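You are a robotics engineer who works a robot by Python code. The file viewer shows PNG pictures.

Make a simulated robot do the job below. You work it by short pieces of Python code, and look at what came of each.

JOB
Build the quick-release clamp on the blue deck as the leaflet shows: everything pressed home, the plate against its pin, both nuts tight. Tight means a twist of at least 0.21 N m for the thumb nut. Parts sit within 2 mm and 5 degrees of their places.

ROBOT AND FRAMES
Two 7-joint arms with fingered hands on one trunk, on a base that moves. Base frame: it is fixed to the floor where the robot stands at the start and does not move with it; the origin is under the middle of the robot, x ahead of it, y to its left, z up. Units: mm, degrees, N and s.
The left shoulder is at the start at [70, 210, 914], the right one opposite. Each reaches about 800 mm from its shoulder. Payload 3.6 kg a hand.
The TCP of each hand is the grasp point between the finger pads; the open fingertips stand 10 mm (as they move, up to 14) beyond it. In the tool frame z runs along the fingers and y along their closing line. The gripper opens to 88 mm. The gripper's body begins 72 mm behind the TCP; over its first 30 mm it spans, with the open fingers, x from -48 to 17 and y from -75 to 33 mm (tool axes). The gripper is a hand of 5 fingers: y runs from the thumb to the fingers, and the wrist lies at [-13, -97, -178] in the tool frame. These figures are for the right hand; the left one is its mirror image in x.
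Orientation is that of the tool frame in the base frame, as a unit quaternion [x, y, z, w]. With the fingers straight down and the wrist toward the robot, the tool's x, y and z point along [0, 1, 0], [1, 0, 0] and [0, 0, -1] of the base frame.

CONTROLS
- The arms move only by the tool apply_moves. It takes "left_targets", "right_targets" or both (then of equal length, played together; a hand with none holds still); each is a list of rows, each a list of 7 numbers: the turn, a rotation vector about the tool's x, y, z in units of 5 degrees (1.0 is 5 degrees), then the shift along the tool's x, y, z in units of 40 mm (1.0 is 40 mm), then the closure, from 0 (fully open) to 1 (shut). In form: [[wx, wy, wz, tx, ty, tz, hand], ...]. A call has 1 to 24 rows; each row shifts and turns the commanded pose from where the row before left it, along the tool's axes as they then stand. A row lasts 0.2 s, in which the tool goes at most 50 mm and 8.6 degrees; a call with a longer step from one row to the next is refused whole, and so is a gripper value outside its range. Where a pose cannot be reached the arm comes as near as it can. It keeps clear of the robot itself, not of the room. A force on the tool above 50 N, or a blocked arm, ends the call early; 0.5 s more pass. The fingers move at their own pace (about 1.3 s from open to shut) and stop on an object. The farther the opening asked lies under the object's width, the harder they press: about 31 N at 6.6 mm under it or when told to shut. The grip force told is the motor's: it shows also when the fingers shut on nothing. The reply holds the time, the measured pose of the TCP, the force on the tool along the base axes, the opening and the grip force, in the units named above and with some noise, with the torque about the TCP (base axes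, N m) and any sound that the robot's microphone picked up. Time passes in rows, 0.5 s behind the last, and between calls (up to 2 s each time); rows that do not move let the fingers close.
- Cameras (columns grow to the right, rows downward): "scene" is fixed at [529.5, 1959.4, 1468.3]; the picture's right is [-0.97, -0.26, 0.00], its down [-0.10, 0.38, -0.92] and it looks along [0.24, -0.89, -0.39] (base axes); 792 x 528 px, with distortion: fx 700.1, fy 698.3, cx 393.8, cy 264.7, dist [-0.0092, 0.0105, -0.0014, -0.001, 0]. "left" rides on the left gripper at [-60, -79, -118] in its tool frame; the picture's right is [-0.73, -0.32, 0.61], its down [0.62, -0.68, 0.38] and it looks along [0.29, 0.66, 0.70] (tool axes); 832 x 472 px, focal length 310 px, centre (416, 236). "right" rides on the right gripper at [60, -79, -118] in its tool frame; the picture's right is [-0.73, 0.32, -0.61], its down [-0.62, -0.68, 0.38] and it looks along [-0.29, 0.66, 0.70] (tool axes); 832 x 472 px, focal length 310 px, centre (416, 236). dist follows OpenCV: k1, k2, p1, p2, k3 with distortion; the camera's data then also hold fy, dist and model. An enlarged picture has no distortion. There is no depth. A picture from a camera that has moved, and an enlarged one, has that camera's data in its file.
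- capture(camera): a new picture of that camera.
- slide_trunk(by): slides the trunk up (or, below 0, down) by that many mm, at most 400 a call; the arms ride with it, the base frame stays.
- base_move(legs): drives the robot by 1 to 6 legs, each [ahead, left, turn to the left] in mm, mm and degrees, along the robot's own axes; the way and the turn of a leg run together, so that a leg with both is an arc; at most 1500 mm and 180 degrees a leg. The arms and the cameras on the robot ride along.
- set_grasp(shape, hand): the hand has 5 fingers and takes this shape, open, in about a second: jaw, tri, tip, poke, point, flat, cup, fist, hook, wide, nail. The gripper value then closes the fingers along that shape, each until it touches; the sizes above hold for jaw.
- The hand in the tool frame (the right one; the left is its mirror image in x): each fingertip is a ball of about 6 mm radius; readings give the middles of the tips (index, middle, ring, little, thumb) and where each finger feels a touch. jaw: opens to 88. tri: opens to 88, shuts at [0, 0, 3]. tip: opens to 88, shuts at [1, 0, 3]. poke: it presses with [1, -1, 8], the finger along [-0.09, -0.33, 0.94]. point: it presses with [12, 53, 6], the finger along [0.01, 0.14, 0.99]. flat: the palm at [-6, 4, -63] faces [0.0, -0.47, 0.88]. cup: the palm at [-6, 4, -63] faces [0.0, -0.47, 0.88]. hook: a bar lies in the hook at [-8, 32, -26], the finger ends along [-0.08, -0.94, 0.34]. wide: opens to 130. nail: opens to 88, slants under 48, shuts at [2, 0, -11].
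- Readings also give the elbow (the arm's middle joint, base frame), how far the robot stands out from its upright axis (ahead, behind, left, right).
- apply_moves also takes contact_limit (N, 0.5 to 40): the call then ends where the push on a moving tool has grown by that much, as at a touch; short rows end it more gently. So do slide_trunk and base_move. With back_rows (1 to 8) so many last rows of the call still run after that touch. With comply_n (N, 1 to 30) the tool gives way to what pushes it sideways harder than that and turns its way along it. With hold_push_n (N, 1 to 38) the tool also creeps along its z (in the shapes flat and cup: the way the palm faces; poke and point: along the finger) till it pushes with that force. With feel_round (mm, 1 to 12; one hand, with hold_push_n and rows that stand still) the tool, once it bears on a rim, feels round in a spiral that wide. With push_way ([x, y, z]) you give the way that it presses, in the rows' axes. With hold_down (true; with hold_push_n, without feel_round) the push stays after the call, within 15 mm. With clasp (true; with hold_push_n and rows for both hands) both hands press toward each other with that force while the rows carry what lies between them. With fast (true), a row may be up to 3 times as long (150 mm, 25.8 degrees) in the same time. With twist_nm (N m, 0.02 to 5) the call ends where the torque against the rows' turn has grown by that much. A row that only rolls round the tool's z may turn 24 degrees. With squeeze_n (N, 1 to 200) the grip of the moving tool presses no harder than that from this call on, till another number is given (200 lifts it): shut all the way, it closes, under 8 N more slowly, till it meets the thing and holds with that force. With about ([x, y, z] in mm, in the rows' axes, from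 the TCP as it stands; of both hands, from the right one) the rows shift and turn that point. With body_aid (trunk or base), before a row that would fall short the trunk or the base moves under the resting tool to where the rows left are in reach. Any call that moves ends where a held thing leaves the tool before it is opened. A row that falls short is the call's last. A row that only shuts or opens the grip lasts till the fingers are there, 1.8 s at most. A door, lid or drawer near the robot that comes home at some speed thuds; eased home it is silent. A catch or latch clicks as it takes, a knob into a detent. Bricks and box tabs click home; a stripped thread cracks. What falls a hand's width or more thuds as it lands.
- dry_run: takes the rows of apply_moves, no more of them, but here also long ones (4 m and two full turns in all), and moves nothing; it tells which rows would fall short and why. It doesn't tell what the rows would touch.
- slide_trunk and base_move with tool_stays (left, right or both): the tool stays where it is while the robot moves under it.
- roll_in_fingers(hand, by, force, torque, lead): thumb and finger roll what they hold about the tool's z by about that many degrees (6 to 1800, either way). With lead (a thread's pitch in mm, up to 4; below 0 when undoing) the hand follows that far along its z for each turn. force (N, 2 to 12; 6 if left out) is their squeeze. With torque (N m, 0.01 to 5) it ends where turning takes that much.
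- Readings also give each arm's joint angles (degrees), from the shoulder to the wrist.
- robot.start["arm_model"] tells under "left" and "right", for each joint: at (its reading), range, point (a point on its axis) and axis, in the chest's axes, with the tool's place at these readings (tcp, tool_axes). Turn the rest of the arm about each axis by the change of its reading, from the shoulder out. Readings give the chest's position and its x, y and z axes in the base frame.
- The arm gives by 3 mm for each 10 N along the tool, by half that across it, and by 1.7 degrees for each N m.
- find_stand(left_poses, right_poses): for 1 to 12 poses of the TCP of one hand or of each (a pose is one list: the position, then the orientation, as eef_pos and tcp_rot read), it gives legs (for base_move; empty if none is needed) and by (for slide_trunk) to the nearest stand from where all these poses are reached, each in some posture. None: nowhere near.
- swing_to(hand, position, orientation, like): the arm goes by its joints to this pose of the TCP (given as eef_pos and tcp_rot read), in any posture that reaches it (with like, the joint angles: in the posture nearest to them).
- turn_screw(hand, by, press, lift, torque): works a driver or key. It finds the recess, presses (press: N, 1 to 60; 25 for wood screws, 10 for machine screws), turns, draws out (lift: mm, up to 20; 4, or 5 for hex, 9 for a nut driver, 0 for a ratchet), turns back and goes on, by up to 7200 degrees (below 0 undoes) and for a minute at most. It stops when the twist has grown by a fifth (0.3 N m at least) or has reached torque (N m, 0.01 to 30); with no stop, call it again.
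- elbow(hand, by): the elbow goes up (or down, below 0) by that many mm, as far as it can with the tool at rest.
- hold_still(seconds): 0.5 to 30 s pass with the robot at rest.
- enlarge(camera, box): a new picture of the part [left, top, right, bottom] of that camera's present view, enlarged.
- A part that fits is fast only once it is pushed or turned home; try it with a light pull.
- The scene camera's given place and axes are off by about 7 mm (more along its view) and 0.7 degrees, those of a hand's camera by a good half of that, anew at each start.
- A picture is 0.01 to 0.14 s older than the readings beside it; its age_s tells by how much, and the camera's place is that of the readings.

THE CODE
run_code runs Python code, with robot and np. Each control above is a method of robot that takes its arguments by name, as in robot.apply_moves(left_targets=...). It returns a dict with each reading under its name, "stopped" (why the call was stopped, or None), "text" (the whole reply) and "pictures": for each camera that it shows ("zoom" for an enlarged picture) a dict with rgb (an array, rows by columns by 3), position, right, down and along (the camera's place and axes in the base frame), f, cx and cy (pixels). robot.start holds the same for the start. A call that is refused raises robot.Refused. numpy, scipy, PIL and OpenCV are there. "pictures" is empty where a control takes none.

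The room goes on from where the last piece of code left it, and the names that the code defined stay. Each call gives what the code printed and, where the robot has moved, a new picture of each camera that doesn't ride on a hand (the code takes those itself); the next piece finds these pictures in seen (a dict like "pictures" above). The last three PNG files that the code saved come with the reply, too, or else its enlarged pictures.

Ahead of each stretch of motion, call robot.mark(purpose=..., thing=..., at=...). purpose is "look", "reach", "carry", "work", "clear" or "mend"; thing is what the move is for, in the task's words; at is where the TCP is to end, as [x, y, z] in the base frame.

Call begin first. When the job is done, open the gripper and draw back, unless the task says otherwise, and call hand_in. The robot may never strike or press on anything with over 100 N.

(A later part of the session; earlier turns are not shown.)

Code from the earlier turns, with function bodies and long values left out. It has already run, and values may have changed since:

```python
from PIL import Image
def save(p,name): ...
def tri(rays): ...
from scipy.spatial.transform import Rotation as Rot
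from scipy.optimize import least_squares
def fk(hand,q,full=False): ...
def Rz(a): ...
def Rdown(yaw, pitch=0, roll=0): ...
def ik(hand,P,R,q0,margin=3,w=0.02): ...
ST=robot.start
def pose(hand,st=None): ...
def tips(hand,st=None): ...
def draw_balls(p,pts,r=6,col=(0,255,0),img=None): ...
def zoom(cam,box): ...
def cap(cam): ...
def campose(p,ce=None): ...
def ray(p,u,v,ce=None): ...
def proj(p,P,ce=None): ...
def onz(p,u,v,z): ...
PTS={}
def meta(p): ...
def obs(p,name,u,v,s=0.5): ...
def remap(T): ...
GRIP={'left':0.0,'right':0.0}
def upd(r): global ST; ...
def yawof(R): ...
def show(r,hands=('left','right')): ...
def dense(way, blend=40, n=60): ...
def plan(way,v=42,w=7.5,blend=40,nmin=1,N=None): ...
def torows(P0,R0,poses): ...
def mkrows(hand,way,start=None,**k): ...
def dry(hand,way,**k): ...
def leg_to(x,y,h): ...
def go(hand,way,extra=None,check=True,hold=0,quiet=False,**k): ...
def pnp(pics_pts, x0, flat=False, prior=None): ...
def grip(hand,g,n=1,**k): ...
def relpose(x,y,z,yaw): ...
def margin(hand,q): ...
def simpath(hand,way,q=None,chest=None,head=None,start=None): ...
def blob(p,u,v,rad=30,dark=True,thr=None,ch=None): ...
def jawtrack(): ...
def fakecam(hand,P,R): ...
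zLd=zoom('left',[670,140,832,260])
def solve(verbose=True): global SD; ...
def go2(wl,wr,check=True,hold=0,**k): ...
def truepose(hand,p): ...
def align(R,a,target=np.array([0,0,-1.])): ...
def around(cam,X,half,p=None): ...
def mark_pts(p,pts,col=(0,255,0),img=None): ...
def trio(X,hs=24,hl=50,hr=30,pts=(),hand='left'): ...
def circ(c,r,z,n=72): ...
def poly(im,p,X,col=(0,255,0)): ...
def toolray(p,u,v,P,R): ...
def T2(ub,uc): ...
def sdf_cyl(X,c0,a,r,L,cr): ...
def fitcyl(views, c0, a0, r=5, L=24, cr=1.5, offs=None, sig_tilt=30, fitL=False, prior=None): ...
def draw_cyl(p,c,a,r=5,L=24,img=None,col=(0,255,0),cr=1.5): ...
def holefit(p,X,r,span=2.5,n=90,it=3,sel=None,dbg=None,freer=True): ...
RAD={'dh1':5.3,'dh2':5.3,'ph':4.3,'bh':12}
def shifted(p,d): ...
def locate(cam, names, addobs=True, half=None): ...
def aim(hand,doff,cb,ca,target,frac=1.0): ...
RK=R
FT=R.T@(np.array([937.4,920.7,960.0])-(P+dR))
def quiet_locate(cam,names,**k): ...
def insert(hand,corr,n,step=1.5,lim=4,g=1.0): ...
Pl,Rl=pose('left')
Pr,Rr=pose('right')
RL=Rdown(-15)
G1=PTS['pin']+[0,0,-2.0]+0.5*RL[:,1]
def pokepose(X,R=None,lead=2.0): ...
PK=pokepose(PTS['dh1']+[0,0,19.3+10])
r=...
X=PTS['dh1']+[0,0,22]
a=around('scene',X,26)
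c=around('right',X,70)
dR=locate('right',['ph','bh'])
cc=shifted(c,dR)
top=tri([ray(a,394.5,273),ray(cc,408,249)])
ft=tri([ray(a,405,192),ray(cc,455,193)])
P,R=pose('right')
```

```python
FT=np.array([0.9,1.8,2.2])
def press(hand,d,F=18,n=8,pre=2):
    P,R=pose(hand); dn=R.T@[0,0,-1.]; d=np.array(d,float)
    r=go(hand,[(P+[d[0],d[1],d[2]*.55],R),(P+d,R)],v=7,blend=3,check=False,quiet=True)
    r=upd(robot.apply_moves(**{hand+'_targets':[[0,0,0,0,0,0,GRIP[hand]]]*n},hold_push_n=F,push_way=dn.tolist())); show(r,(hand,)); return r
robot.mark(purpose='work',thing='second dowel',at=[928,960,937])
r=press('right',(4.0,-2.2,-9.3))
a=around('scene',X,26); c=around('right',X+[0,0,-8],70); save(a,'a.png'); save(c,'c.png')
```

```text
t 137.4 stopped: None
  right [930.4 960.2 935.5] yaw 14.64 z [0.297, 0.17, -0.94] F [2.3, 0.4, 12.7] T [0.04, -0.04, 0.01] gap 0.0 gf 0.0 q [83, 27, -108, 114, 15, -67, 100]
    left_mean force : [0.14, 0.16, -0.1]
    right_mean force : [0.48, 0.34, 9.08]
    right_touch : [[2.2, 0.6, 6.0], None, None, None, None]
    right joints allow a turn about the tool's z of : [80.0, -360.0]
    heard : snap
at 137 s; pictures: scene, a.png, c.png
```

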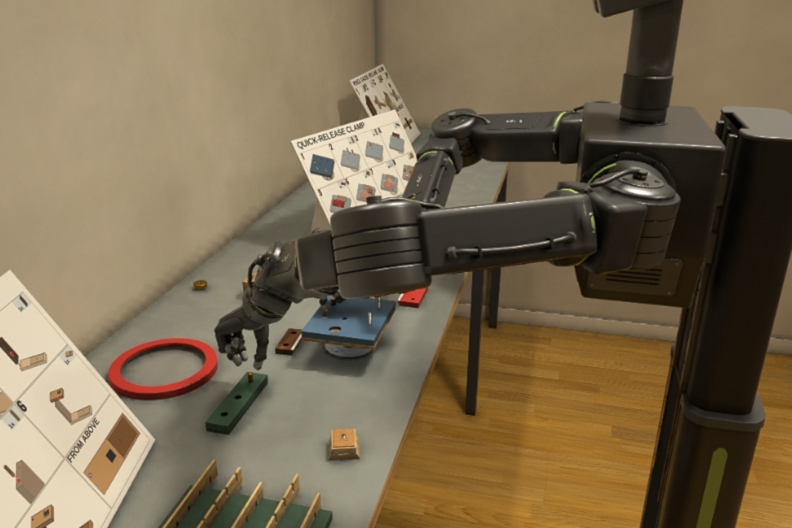

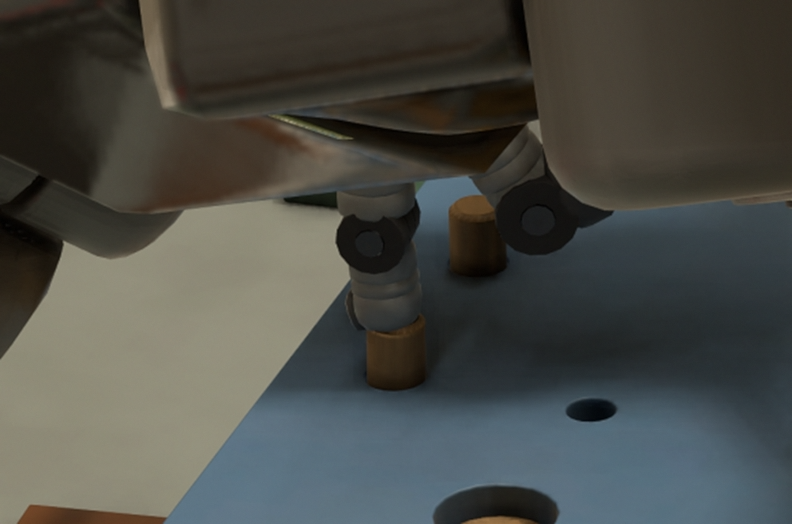

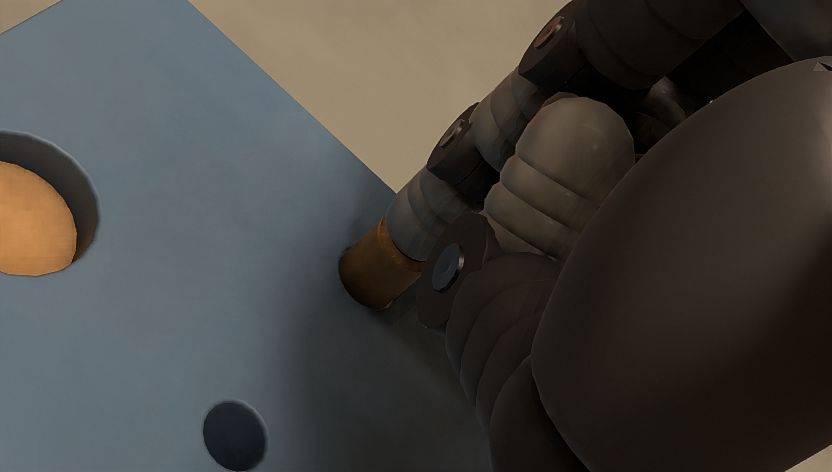

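```python
X=PTS['pin']+[0,0,5]
a=around('scene',X+[0,0,8],26); b=around('left',X,65)
Image.fromarray(draw_balls(a,tips('left')[[0,1,4]])).save('a.png');Image.fromarray(mark_pts(b,[PTS['pin']],img=draw_balls(b,tips('left')[[0,1,4]]))).save('b.png'); print(ST['left_fingertips'])
```

```text
[[-8.4, 15.7, 4.2], [6.9, 16.0, 3.5], [20.8, -6.4, -46.6], [30.0, -7.1, -52.1], [-0.3, -16.5, 3.2]]
at 137 s; pictures: a.png, b.png
```

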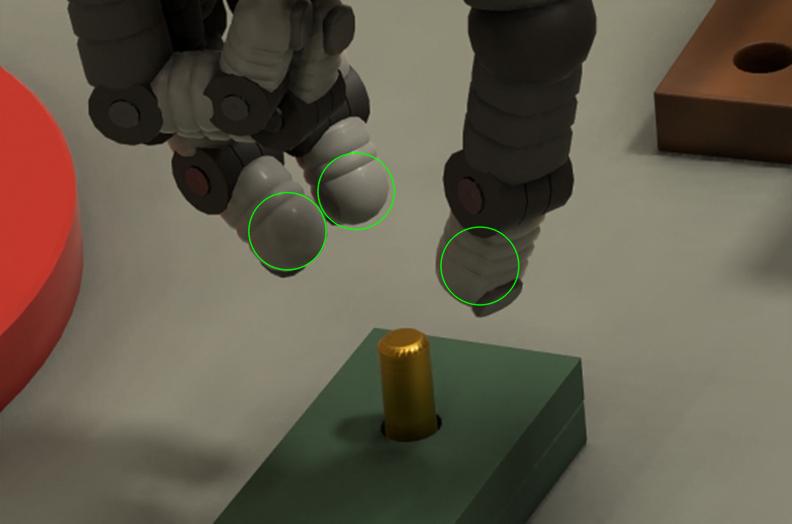

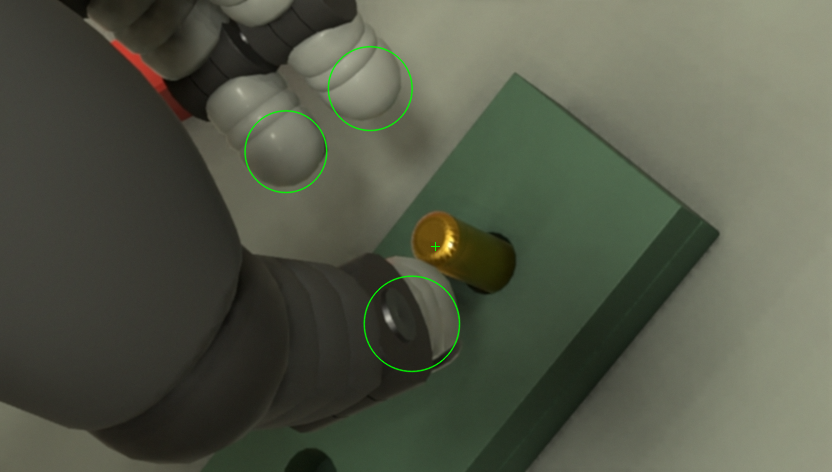

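```python
P,R=pose('left')
F={n:tri([ray(a,*ua),ray(b,*ub)]) for n,ua,ub in [('i',(352,189),(361,83)),('m',(287,232),(286,148)),('t',(479,267),(409,310)),('d',(403,338),(431,233))]}
for n in F: print(n,F[n][0],R.T@(F[n][0]-P),round(F[n][1][0],2))
Ft={n:R.T@(F[n][0]-P) for n in F}
ctr=(Ft['i']+Ft['m'])/4+Ft['t']/2; d=Ft['d']-ctr+[0,-0.8,5.0]; d[0]=Ft['d'][0]-(Ft['i'][0]+Ft['m'][0])/2; print(d)
Pr,Rr=pose('right')
robot.mark(purpose='reach',thing='brass pin',at=(P+R@d).round(1).tolist())
r=go2([(P+R@(d*[1,1,.4]),R),(P+R@d,R,0.8)],[(Pr+[0,0,30],Rr),((890,790,988),Rdown(40,pitch=-12))],v=30,blend=20)
r=grip('left',1.0,squeeze_n=2)
X=PTS['pin']
a=around('scene',X,24); b=around('left',X,45); save(a,'a.png'); save(b,'b.png')
```

```text
i [1013.7 1099.8  900.8] [-8.  16.4  3.6] 0.39
m [1017.5 1113.9  900.5] [ 6.7 16.4  3.8] 0.19
t [ 984.9 1114.9  900.5] [ -0.8 -15.3   3.7] 0.61
d [1001.4 1110.8  882.6] [-0.4  1.6 21.7] 0.75
[ 0.2  0.2 23. ]
t 139.8 stopped: None
  left [1001.6 1111.   881.5] yaw -14.95 z [0.002, -0.003, -1.0] F [0.0, 0.7, -0.8] T [-0.04, 0.01, -0.01] gap 15.8 gf 0.1 q [92, 40, -119, 92, 54, -36, 60]
  right [889.8 789.7 980.6] yaw 39.90 z [0.157, 0.133, -0.979] F [0.0, 0.6, 0.7] T [0.0, 0.03, 0.0] gap 0.0 gf 0.0 q [111, 64, -127, 128, 48, -29, 51]
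    left joints allow a turn about the tool's z of : [10.0, -110.0]
    right joints allow a turn about the tool's z of : [140.0, -10.0]
t 141.1 stopped: None
  left [1001.3 1110.9  881.4] yaw -14.95 z [0.002, -0.003, -1.0] F [-0.4, -0.7, -0.2] T [-0.01, 0.01, 0.03] gap 0.9 gf 1.8 q [92, 40, -119, 92, 54, -36, 60]
    left_mean force : [-0.02, 0.0, -0.06]
    left_touch : [[-3.4, 1.9, 3.0], [3.7, 3.2, 3.5], None, None, [0.1, -3.3, 3.2]]
    right_mean force : [-0.03, -0.01, -0.11]
    left joints allow a turn about the tool's z of : [10.0, -110.0]
  tips [[-7.5, 5.2, 3.4], [7.0, 7.3, 3.2], [21.3, -6.1, -47.6], [30.0, -6.5, -53.0], [-0.1, -8.3, 3.0]]
at 141 s; pictures: scene, a.png, b.png
```

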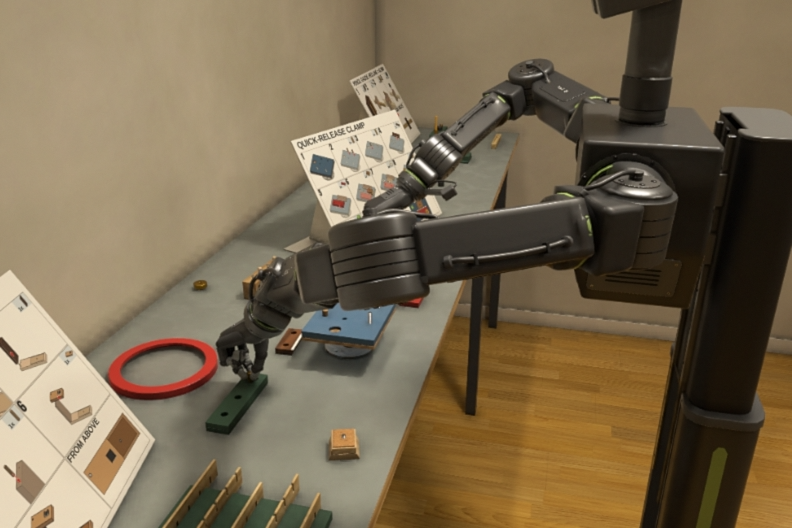

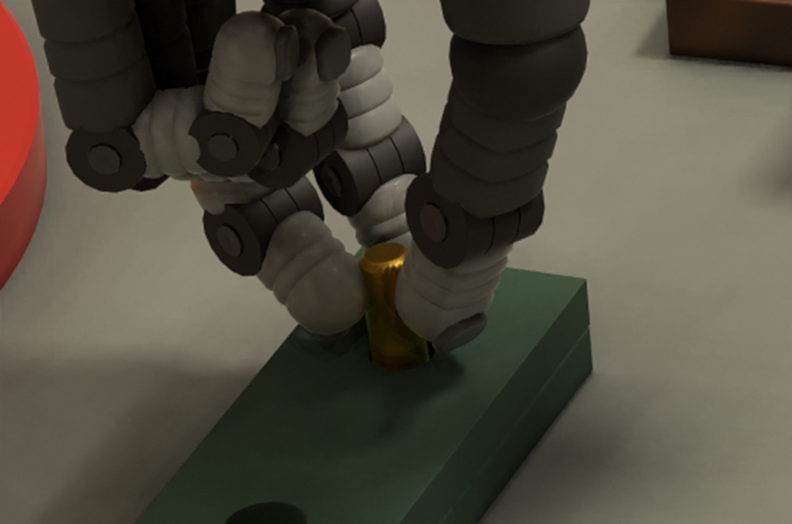

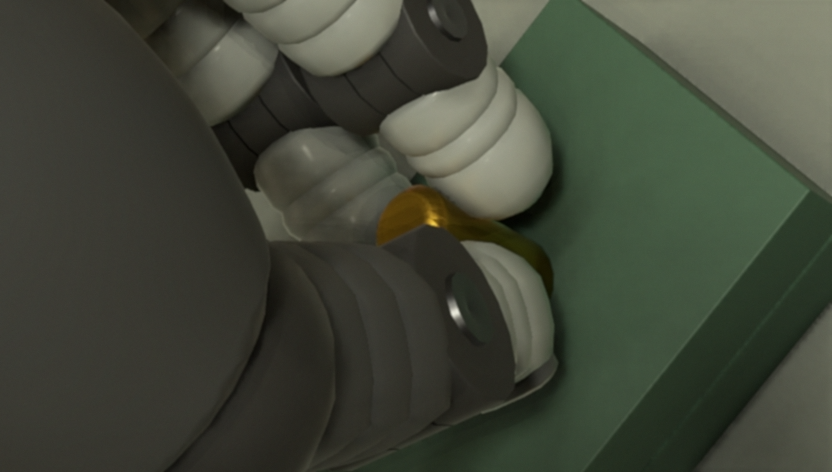

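```python
P,R=pose('left')
robot.mark(purpose='carry',thing='brass pin',at=[894.6,964.5,935])
r=go('left',[(P+[0,0,18],R)],v=8,check=False); print(r['left_fingertips'])
X=pose('left')[0]+[0,0,-8]
a=around('scene',X,24); b=around('left',X,45); save(a,'a.png'); save(b,'b.png')
```

```text
t 142.9 stopped: None
  left [1000.8 1112.3  898.3] yaw -15.11 z [0.002, -0.003, -1.0] F [-0.1, 0.5, -0.4] T [0.04, -0.01, 0.02] gap 0.1 gf 1.8 q [96, 40, -120, 94, 57, -37, 59]
    left_touch : [[-3.5, 2.0, 3.3], [4.0, 3.2, 2.6], None, None, [-0.1, -3.1, 2.6]]
    left joints allow a turn about the tool's z of : [10.0, -110.0]
[[-7.4, 4.2, 4.4], [8.0, 6.2, 3.7], [21.7, -4.7, -48.8], [30.2, -6.2, -53.7], [-0.1, -8.3, 3.0]]
at 143 s; pictures: scene, a.png, b.png
```

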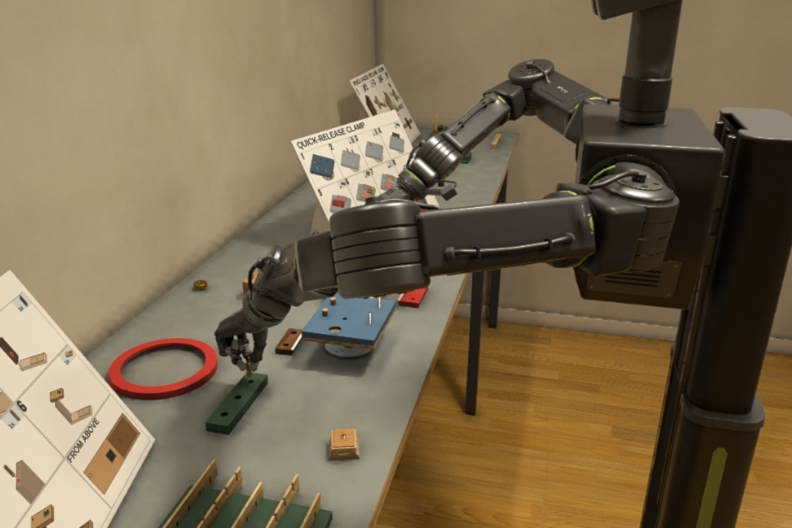

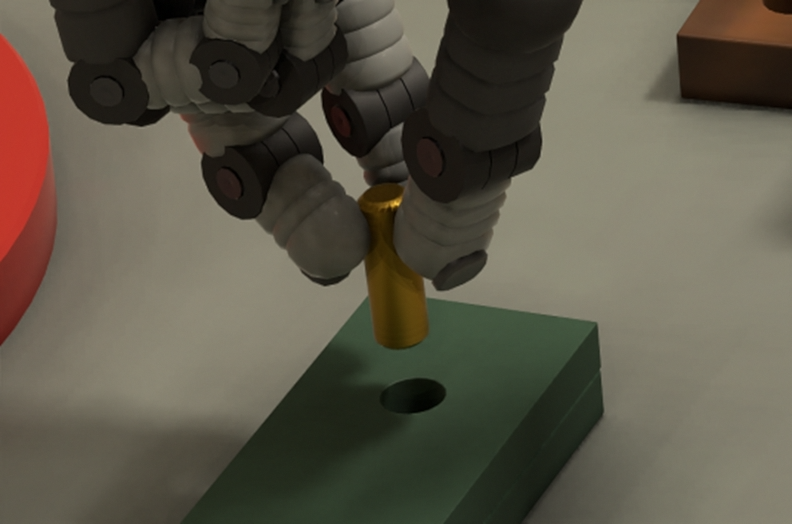

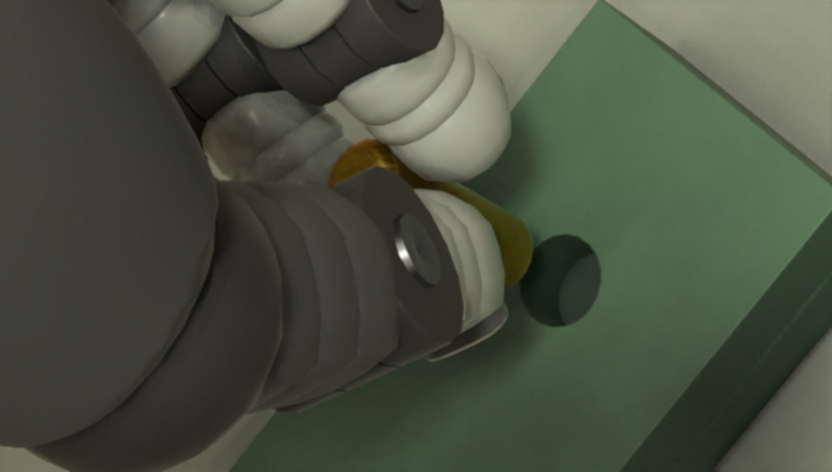

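```python
P,R=pose('left')
cb,ca=fitcyl([(a,[(359,205),(368,290),(375,335),(400,349),(422,343),(429,328),(425,290),(385,183),(365,190)]),(b,[(330,180),(345,152),(372,140),(470,188),(515,215),(532,243),(522,277)])],P+R@[0,0,22],[0,0,1],r=4,cr=1.2,offs=[0,1],fitL=True)
b_t=R.T@(cb-P); a_t=R.T@(-ca); print(b_t,a_t.round(3).tolist())
RI=align(Rdown(-15),a_t); PI=PTS['ph']+[0,0,4]-RI@b_t
r=go('left',[(P+[-8,-10,58],R),(PI+[25,45,22],RI),(PI+[0,0,16],RI),(PI,RI)],v=24,blend=[35,35,12]); print(r['left_fingertips'])
X=PTS['ph']+[0,0,12]
a=around('scene',X,22); b=around('left',X,50); c=around('right',X,32); save(a,'a.png'); save(b,'b.png'); save(c,'c.png')
```

```text
bottom [1001.59, 1110.81, 875.76] axis [0.032, -0.033, 0.999] L 23.7 sd [0.52, 0.94, 0.69, 0.62, 0.6] cost 2.7 offs [0.0, -0.0, -0.0, -0.5, -0.4, 0.2]
[-1.2  1.1 22.6] [0.026, -0.043, 0.999]
t 145.9 stopped: None
  left [893.7 964.4 945.8] yaw -14.77 z [0.028, -0.034, -0.999] F [-0.5, -0.2, 0.1] T [0.0, 0.0, 0.01] gap 0.1 gf 1.8 q [97, 29, -113, 118, 44, -62, 90]
    left_touch : [[-2.7, 2.5, 3.4], [3.6, 2.4, 3.2], None, None, [0.4, -2.4, 4.0]]
    left joints allow a turn about the tool's z of : [40.0, -120.0]
[[-7.4, 4.2, 4.4], [8.3, 6.0, 3.2], [21.7, -4.7, -48.8], [30.2, -6.2, -53.7], [-0.1, -8.3, 3.0]]
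at 146 s; pictures: scene, a.png, b.png, c.png
```

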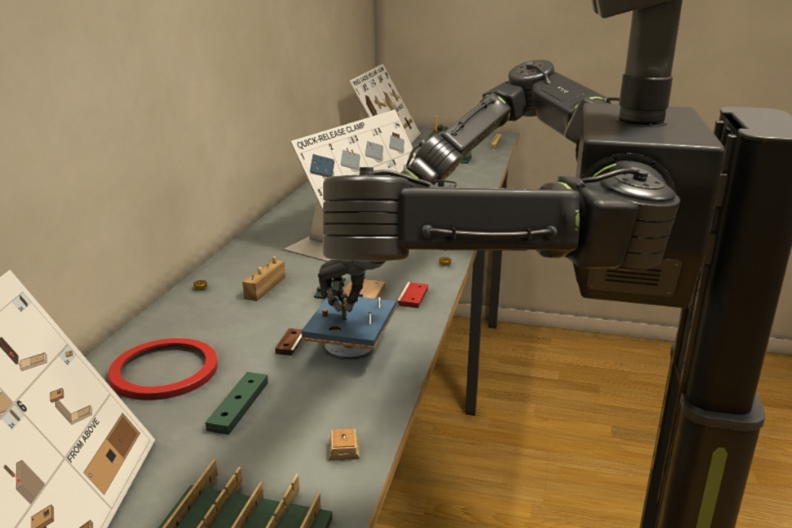

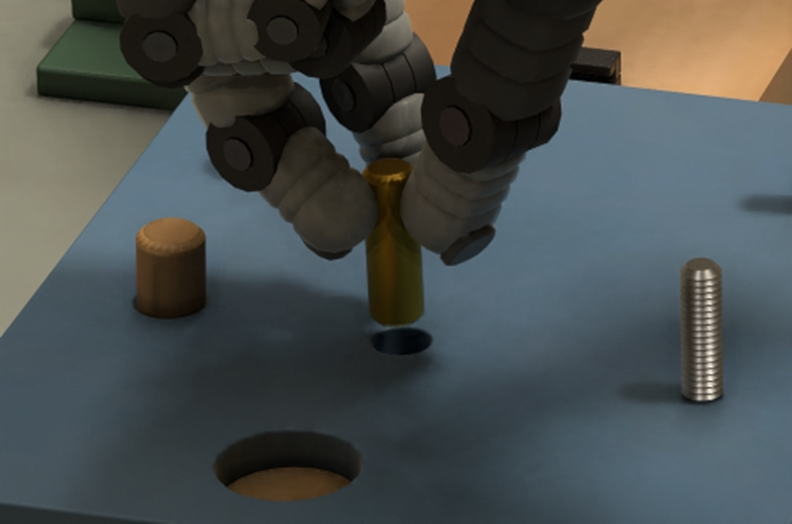

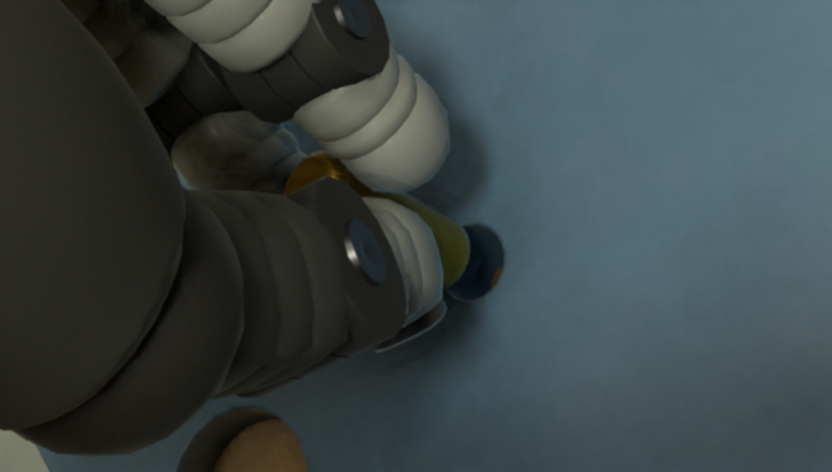

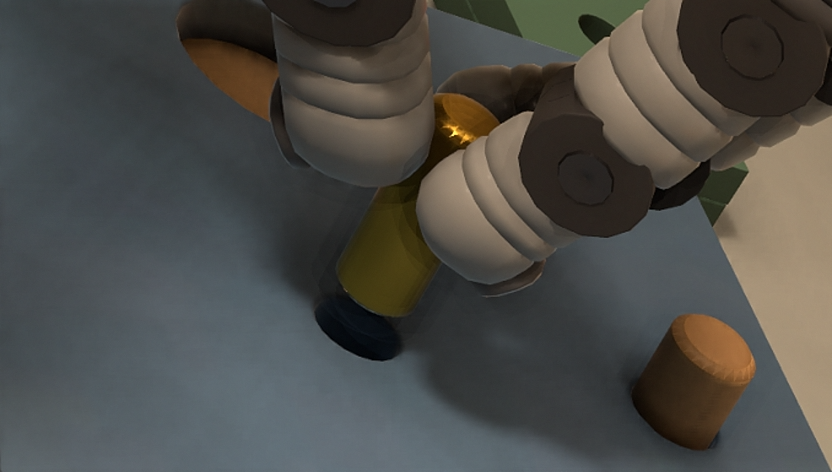

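```python
def rimshift(p,X,r,uvs,sig=1.5):
    X=np.array(X,float)
    def f(d):
        q=shifted(p,d); return np.r_[[ (np.linalg.norm(onz(q,u,v,X[2])[:2]-X[:2])-r)/.1 for u,v in uvs],d/sig]
    s=least_squares(f,np.zeros(3)); print('  shift',s.x.round(2).tolist(),'cost %.1f'%s.cost); return shifted(p,s.x)
cc=rimshift(c,PTS['ph'],4.27,[(315,310),(328,293),(340,346),(380,360),(402,341)])
bb=rimshift(b,PTS['ph'],4.27,[(504,260),(480,225),(465,301),(490,292)])
aa=rimshift(a,PTS['ph'],4.27,[(371,341),(433,340),(402,355),(402,327)])
cb,ca=fitcyl([(aa,[(363,176),(366,255),(370,312),(396,326),(415,323),(425,310),(422,255),(388,157),(410,166)]),(bb,[(287,188),(300,163),(322,151),(405,195),(450,220),(469,246),(459,277)]),(cc,[(337,268),(355,233),(378,195),(352,297),(392,317),(412,310),(435,275),(445,93),(475,101),(498,121)])],PTS['ph']+[0,0,4],[0,0,1],r=4,cr=1.2,offs=[0,.2,.2])
print(cb-PTS['ph'])
hc=circ(PTS['ph'],4.27,918.5)
for p,n in ((aa,'a.png'),(bb,'b.png'),(cc,'c.png')): Image.fromarray(poly(draw_cyl(p,cb,ca,r=4,cr=1.2),p,hc,(255,255,0))).save(n)
```

```text
shift [1.42, 1.68, -0.06] cost 6.3
  shift [-0.41, -0.01, -0.67] cost 0.7
  shift [0.12, -0.07, -0.2] cost 1.8
bottom [895.0, 965.71, 922.44] axis [0.013, -0.028, 1.0] L 24.0 sd [0.14, 0.22, 0.15, 0.66, 0.53] cost 16.9 offs [-0.0, 0.0, 0.0, 0.0, -0.2, 0.0, -0.0, 0.0, 0.1]
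[0.4 1.2 4. ]
at 146 s; pictures: a.png, b.png, c.png
```

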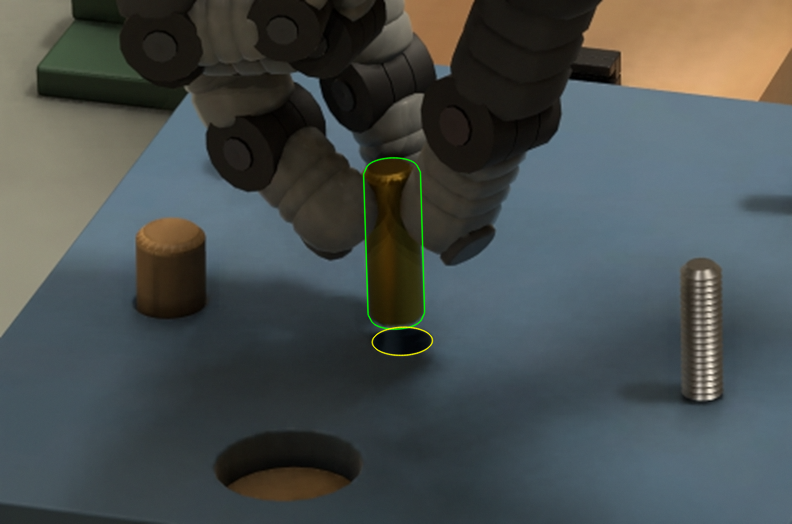

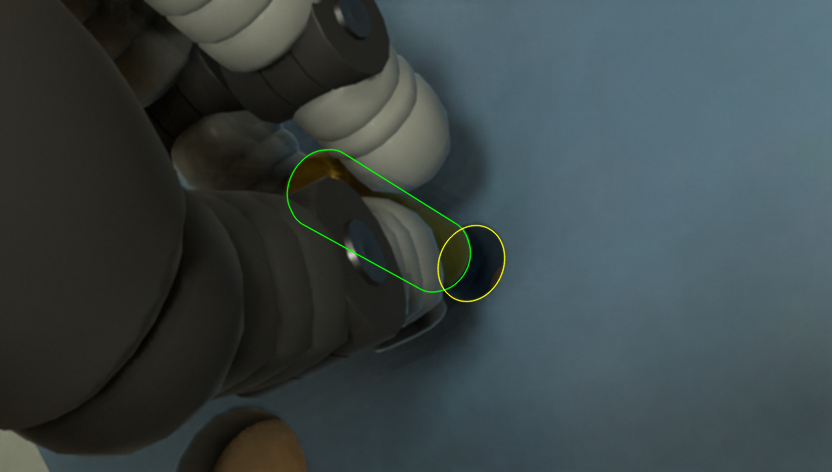

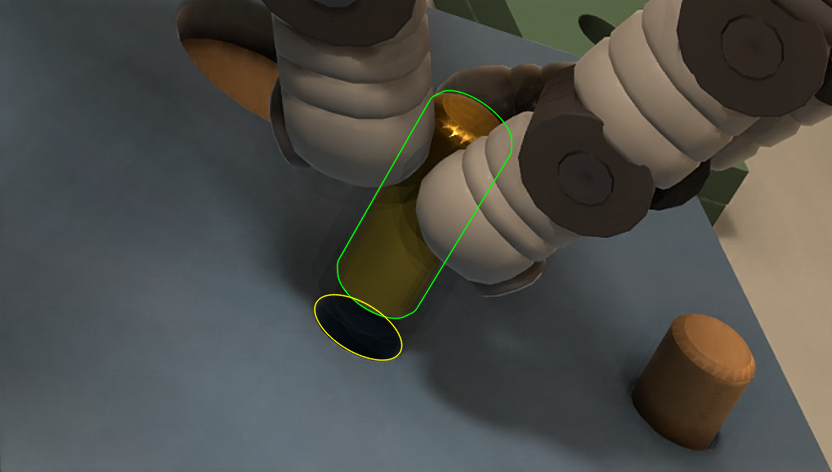

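```python
robot.mark(purpose='work',thing='brass pin',at=[893.3,963.3,935])
r=insert('left',(-0.45,-1.1),8,lim=3)
a=around('scene',X,22); c=around('right',X,32); save(a,'a.png'); save(c,'c.png')
```

```text
t 148.1 stopped: stopped in row 8 (left hand): the force on the tool changed by as much as was asked; the commanded pose now lies on the row's line, as far along as the tool got
  left [893.  965.8 935. ] yaw -14.77 z [0.028, -0.034, -0.999] F [0.3, 0.4, -1.0] T [0.01, -0.02, 0.01] gap 0.1 gf 2.6 q [97, 29, -114, 118, 43, -62, 91]
    left_touch : [[-2.5, 2.0, 3.1], [3.9, 2.6, 2.9], None, None, [0.1, -2.0, 2.9]]
    left joints allow a turn about the tool's z of : [40.0, -120.0]
    stopped in row 8 (left hand) : the force on the tool changed by as much as was asked; the commanded pose now lies on the row's line, as far along as the tool got
at 148 s; pictures: scene, a.png, c.png
```

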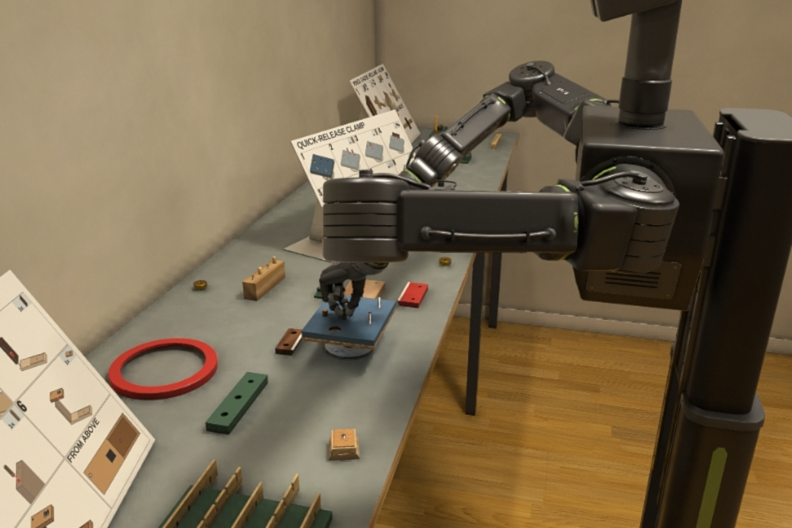

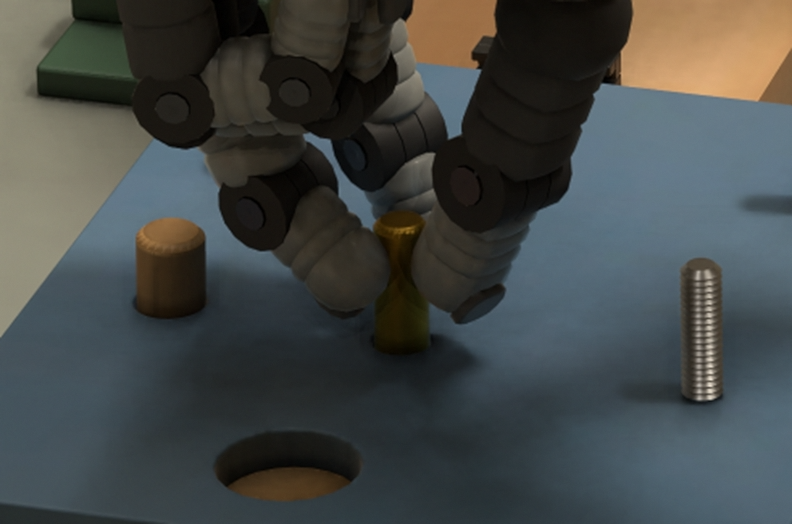

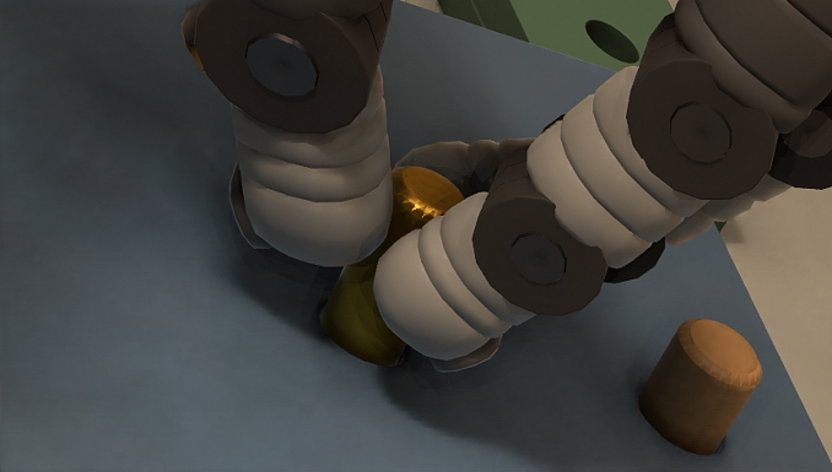

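```python
solve(['dh1','dh2','ph','bh','fh1','fh2','st2top'])
FC=[onz(zLd,u,v,862.4) for u,v in [(293,215),(479,77),(579,123),(378,266)]]; 
fm=(PTS['fh1']+PTS['fh2'])/2; fy=(PTS['fh1']-PTS['fh2']); fy[2]=0; fy/=np.linalg.norm(fy); fx=np.array([fy[1],-fy[0],0])
print([(round(float((X-fm)@fx),1),round(float((X-fm)@fy),1)) for X in FC], np.degrees(np.arctan2(fx[1],fx[0])))
```

```text
scene [-0.45, -0.6, -0.47, -3.11, -8.26, 6.95] sd [0.06, 0.06, 0.07, 1.64, 1.46, 1.86]
left [-0.3, 0.51, 0.16, -1.3, 3.18, 8.38] sd [0.12, 0.11, 0.09, 0.51, 0.53, 0.87]
right [-0.25, 0.12, 0.11, 1.33, -5.13, 2.51] sd [0.11, 0.1, 0.1, 0.47, 0.55, 0.71]
bh [ 897.5 1002.9  918.8] sd [0.5 0.5 0.6] res [0.2, 0.2, 0.3, 0.3, 0.0, 0.0, 0.0, 0.0, 0.0, 0.0]
dh1 [930.6 961.9 918.6] sd [0.5 0.5 0.6] res [0.1, 0.1, 0.1, 0.1, 0.0, 0.0, 0.0]
dh2 [931.7 917.9 918.7] sd [0.6 0.6 0.6] res [0.0, 0.0, 0.0]
fh1 [996.6 983.8 862.9] sd [0.7 0.8 1. ] res [0.1, 0.1]
fh2 [1000.3  940.1  863. ] sd [0.8 0.9 1. ] res [0.1, 0.1]
ph [894.6 964.2 918.7] sd [0.5 0.5 0.6] res [0.1, 0.0, 0.2, 0.2, 0.0, 0.0, 0.0, 0.0, 0.0, 0.0]
st2top [850.1 907.7 939.2] sd [0.6 0.7 0.6] res [0.0, 0.0]
fixed res [0.3, 0.3, 0.4, 0.4, 0.5, 0.2, 0.6, 1.0, 0.4, 0.4, 0.5, 1.0, 0.4, 0.5, 0.6]
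nuis [('l', [0.1, 0.7, 0.0]), ('l', [0.0, -0.6, 0.2]), ('r', [-0.2, 0.2, -0.1]), ('r', [-0.3, 0.5, -0.2]), ('r', [0.2, 0.1, -0.2]), ('r', [0.5, -0.6, -0.7]), ('r', [0.5, -0.7, -0.6]), ('r', [-0.0, -0.1, 0.4]), ('r', [0.0, 0.4, -0.2]), ('r', [0.1, 0.2, 1.2]), ('r', [-0.4, 0.8, 0.1]), ('r', [1.0, 0.0, 0.4])]
[(14.7, 36.7), (14.6, -36.5), (-18.3, -36.3), (-17.9, 37.3)] 4.880372852622118
at 148 s; pictures: none, as the robot has not moved
```

```python
r=grip('left',0.8)
Pl,Rl=pose('left'); Pr,Rr=pose('right')
RF=Rdown(4.9-90); GF=fm-0.7*fx; GF[2]=860.8
PK=pokepose(PTS['ph']+[0,0,19.4+9],lead=0)
robot.mark(purpose='reach',thing='brass pin',at=PK.round(1).tolist())
wl=[(Pl+[0,0,30],Rl),((985,1000,985),Rdown(-55),0.3),(GF+[4,15,85],RF,0.03)]
wr=[(Pr+[0,0,0.1],Rr),(Pr+[0,25,0],Rr),(PK+[0,-25,22],RK),(PK,RK)]
a_=mkrows('left',wl,v=26,w=7,blend=25); b_=mkrows('right',wr[2:],v=26,w=7,blend=25)
lag=7; N=max(len(a_),lag+len(b_))
a_=a_+[[0]*6+[a_[-1][6]]]*(N-len(a_)); b_=[[0]*7]*(N-len(b_))+b_
print(N,robot.dry_run(left_targets=a_,right_targets=b_)['text'][:200])
# clearance check between the left camera and the right hand on the way
def walk(hand,rows):
    P,R=pose(hand); out=[]
    for w in rows:
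        P=P+R@np.array(w[3:6])*40; R=R@Rot.from_rotvec(np.radians(np.array(w[:3])*5)).as_matrix(); out.append((P,R))
    return out
BODY=np.array([[0,0,0],[0,25,-25],[-14,30,-55],[-35,15,-45],[-14,0,-80],[0,-35,-50],[-13,-40,-110],[-13,-70,-145],[-13,-97,-178],[60,-79,-118],[30,-75,-130]],float)
def clearance(a_,b_):
    return [round(float(np.min(np.linalg.norm((BODY*[-1,1,1]@Rl.T+Pl)[:,None]-(BODY@Rr.T+Pr)[None],axis=-1)))) for (Pl,Rl),(Pr,Rr) in zip(walk('left',a_),walk('right',b_))]
print(clearance(a_,b_))
```

```text
t 149.7 stopped: None
  left [892.9 965.6 935.5] yaw -14.77 z [0.028, -0.034, -0.999] F [0.6, -0.9, -0.1] T [-0.01, -0.01, 0.04] gap 16.6 gf 0.0 q [97, 29, -114, 118, 43, -62, 91]
    left_mean force : [0.16, 0.18, -0.21]
    right_mean force : [-0.27, -0.01, -0.25]
    left joints allow a turn about the tool's z of : [40.0, -120.0]
  tips [[-7.4, 15.3, 4.1], [7.9, 15.2, 4.5], [20.6, -6.2, -46.0], [31.0, -6.5, -52.2], [0.5, -14.6, 3.9]]
16 every row is in reach
left fingertips at the last pose, as now bent (base frame): [[996.0, 961.0, 943.0], [1011.0, 962.0, 943.0], [1022.0, 984.0, 993.0], [1032.0, 986.0, 999.0], [1001.0, 991.0, 944.0]
[163, 162, 166, 172, 179, 187, 194, 185, 165, 145, 128, 115, 107, 101, 98, 98]
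at 150 s; pictures: scene
```

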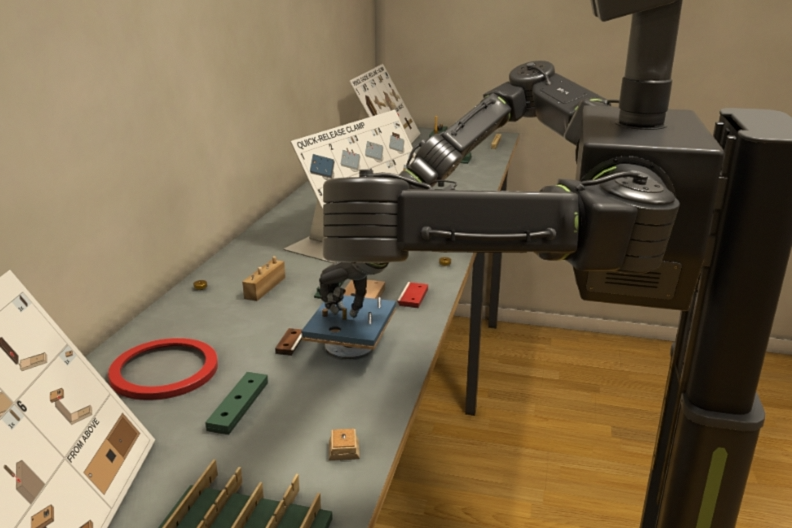

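```python
def play(a_=None,b_=None,**k):
    kw={}
    if a_ is not None: kw['left_targets']=a_
    if b_ is not None: kw['right_targets']=b_
    r=upd(robot.apply_moves(**kw,**k))
    if a_ is not None: GRIP['left']=a_[-1][6]
    if b_ is not None: GRIP['right']=b_[-1][6]
    show(r,[h for h,x in (('left',a_),('right',b_)) if x is not None]); return r
r=play(a_,b_)
X=PTS['ph']+[0,0,22]
a=around('scene',X,26); c=around('right',X,70); b=cap('left')
Image.fromarray(draw_balls(a,tips('right')[:1])).save('a.png'); Image.fromarray(draw_balls(c,tips('right')[:1])).save('c.png'); save(b,'b.png')
```

```text
t 153.4 stopped: None
  left [1001.6  976.1  948.1] yaw -85.30 z [0.004, 0.002, -1.0] F [0.3, -0.1, -0.5] T [0.0, -0.02, -0.04] gap 82.0 gf 0.0 q [86, 22, -96, 64, 120, -57, -56]
  right [892.2 962.5 954.6] yaw 14.66 z [0.291, 0.175, -0.941] F [-0.7, 0.0, -0.1] T [-0.02, 0.04, 0.01] gap 0.0 gf 0.0 q [86, 28, -107, 124, 18, -75, 102]
    left joints allow a turn about the tool's z of : [30.0, -30.0]
    right joints allow a turn about the tool's z of : [10.0, -220.0]
at 153 s; pictures: scene, a.png, c.png, b.png
```

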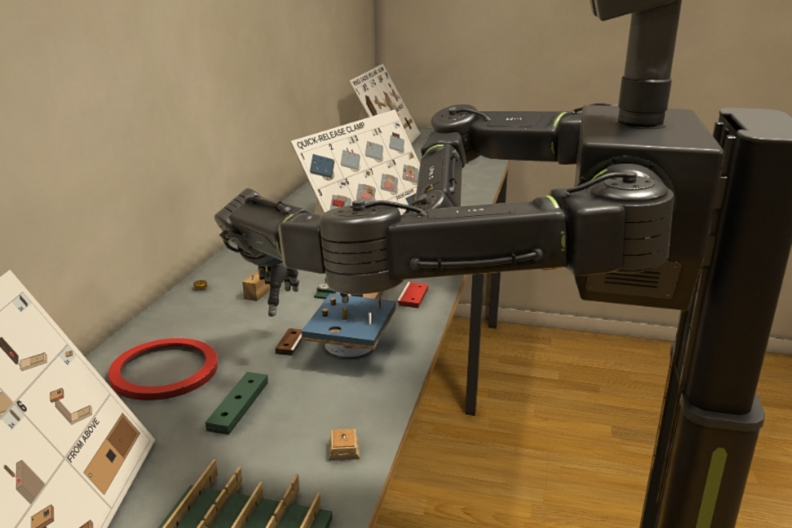

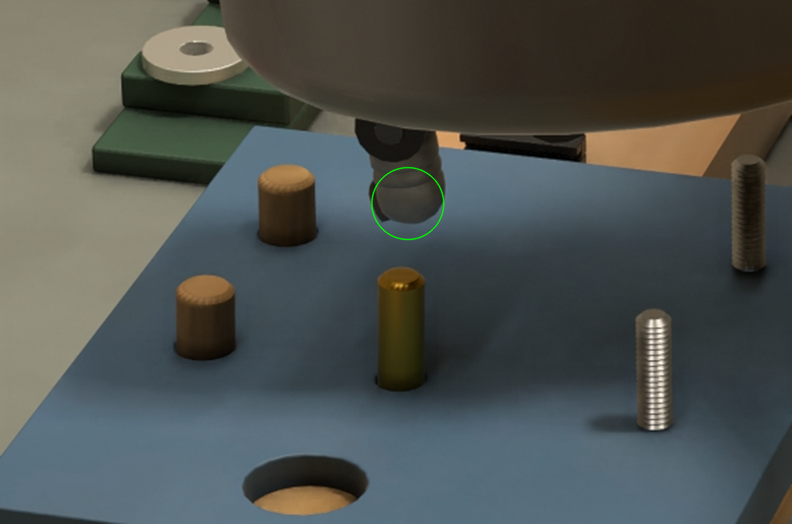

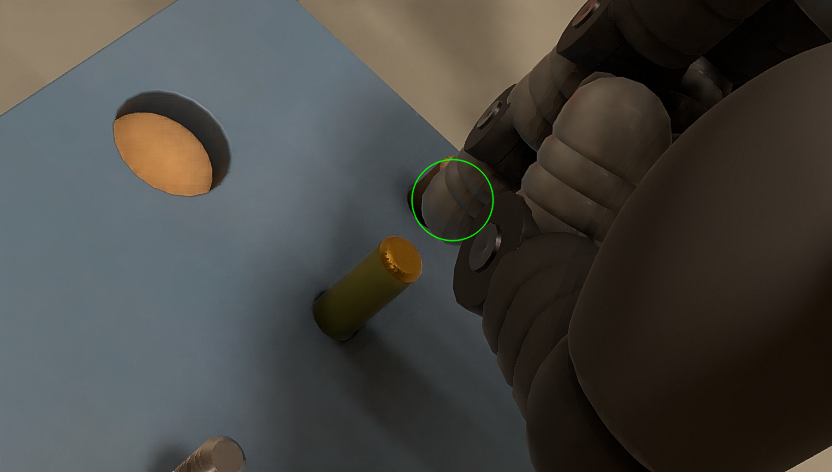

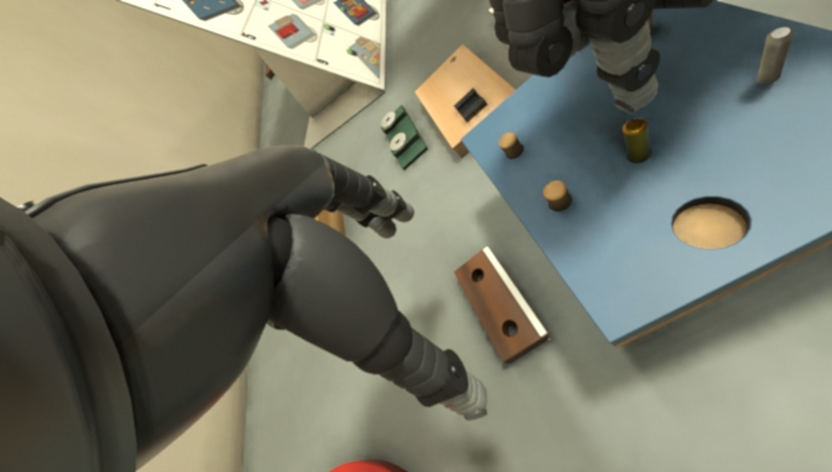

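```python
dR=locate('right',['bh']); cc=shifted(c,dR)
top=tri([ray(a,401,275),ray(cc,403,258)]); ft=tri([ray(a,410,190),ray(cc,460,202)]); print(top,ft)
d=top[0]-ft[0]+[0,0,7.5]; print(d)
robot.mark(purpose='work',thing='brass pin',at=(pose('right')[0]+d-[0,0,10]).round(1).tolist())
if np.linalg.norm(d[:2])<6: r=press('right',d)
a=around('scene',X,26); b=around('left',X+[0,0,-8],50); save(a,'a.png'); save(b,'b.png')
```

```text
bh [-1.57, -0.75] r 10.13 q 1.00
  offset [0.75, 0.62, 0.82] cost 0.4
(array([894.1, 963.9, 938.1]), [0.16707964279242926, 0.16707964279285004]) (array([891.9, 964.7, 954.8]), [0.03908690139887972, 0.03908690139900382])
[ 2.2 -0.9 -9.2]
t 156.2 stopped: None
  right [894.3 961.  934.6] yaw 14.54 z [0.297, 0.179, -0.938] F [1.9, -0.6, 16.5] T [0.05, 0.0, -0.01] gap 0.0 gf 0.0 q [82, 28, -108, 121, 14, -73, 103]
    left_mean force : [-0.02, -0.04, 0.01]
    right_mean force : [0.74, -0.4, 9.1]
    right_touch : [[1.8, -2.0, 4.8], None, None, None, None]
    right joints allow a turn about the tool's z of : [10.0, -230.0]
    heard : snap
at 156 s; pictures: scene, a.png, b.png
```

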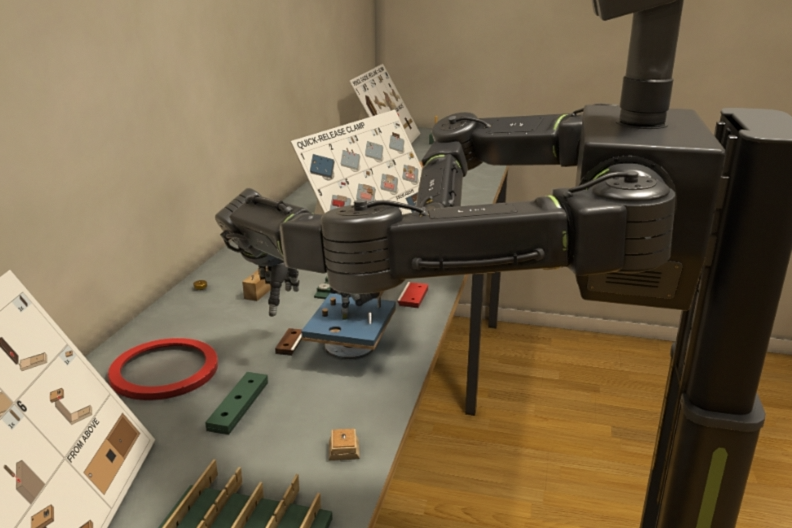

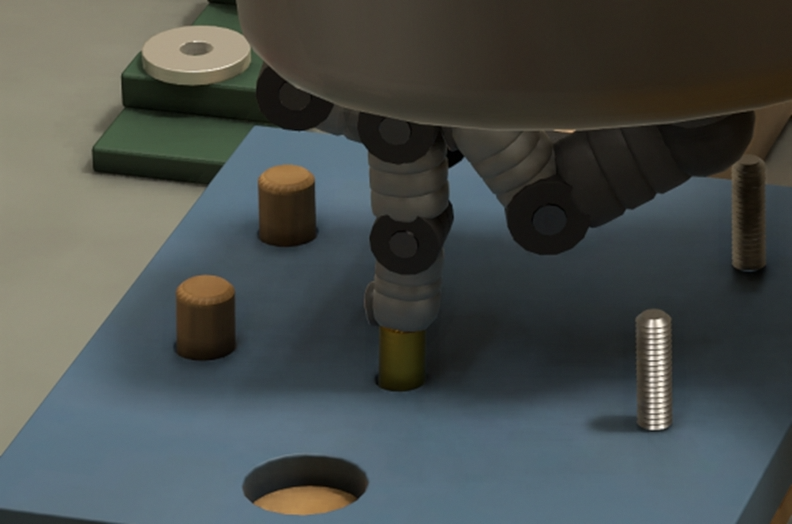

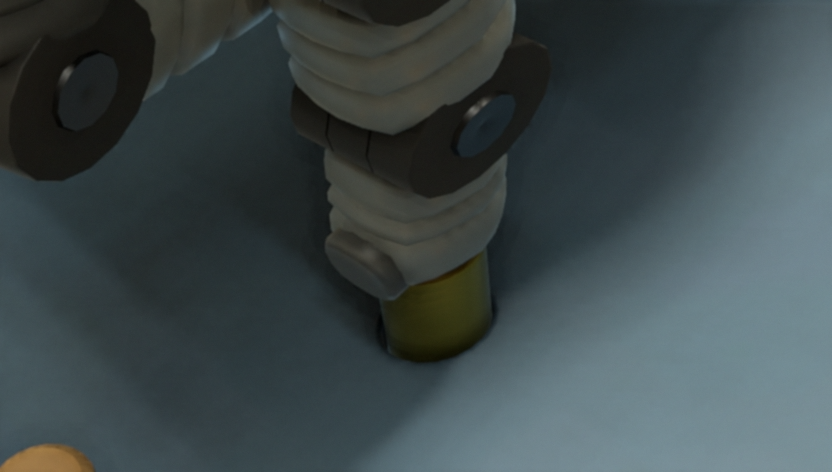

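```python
RAD['fh1']=RAD['fh2']=5.3
dL=locate('left',['bh','fh1','fh2'])
zf=around('left',fm,70); Image.fromarray(mark_pts(shifted(zf,dL),[PTS['fh1'],PTS['fh2']]+FC)).save('b.png')
```

```text
bh [-0.32, -0.09] r 10.43 q 1.00
   fh1 [-0.29, -0.02] r 5.44 q 0.94
   fh2 [-0.33, -0.09] r 5.43 q 0.94
  offset [0.3, 0.06, -0.02] cost 0.1
at 156 s; pictures: b.png
```

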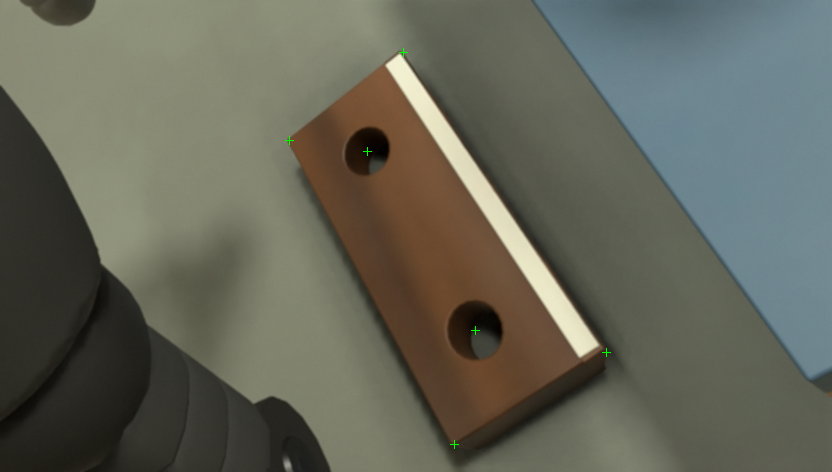

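```python
Pl,Rl=pose('left'); Pr,Rr=pose('right'); GF[2]=861.8
robot.mark(purpose='reach',thing='brown fence',at=GF.round(1).tolist())
r=go2([(GF-dL+[0,0,45],RF,0.03),(GF-dL,RF,0.03)],[(Pr+[0,0,32],Rr),((895,785,992),Rdown(40,pitch=-12))],v=26,blend=20)
print(tips('left')[[0,1,4]])
b=around('left',fm,110); Image.fromarray(draw_balls(b,tips('left')[[0,1,4]])).save('b.png')
a=around('scene',fm,28); save(a,'a.png')
```

```text
t 159.4 stopped: None
  left [999.2 961.5 861.1] yaw -84.73 z [0.002, 0.004, -1.0] F [0.8, 0.9, 0.4] T [-0.02, 0.01, -0.01] gap 82.0 gf 0.0 q [76, 17, -96, 56, 118, -51, -62]
  right [894.7 785.3 985.5] yaw 39.81 z [0.155, 0.129, -0.979] F [-0.2, -0.6, -0.8] T [-0.01, -0.01, 0.01] gap 0.0 gf 0.0 q [110, 64, -125, 127, 51, -30, 47]
    left joints allow a turn about the tool's z of : [20.0, -30.0]
    right joints allow a turn about the tool's z of : [140.0, -10.0]
[[ 996.7  913.4  858.1]
 [1010.4  913.2  856.5]
 [ 994.2 1010.2  859.1]]
at 159 s; pictures: scene, b.png, a.png
```

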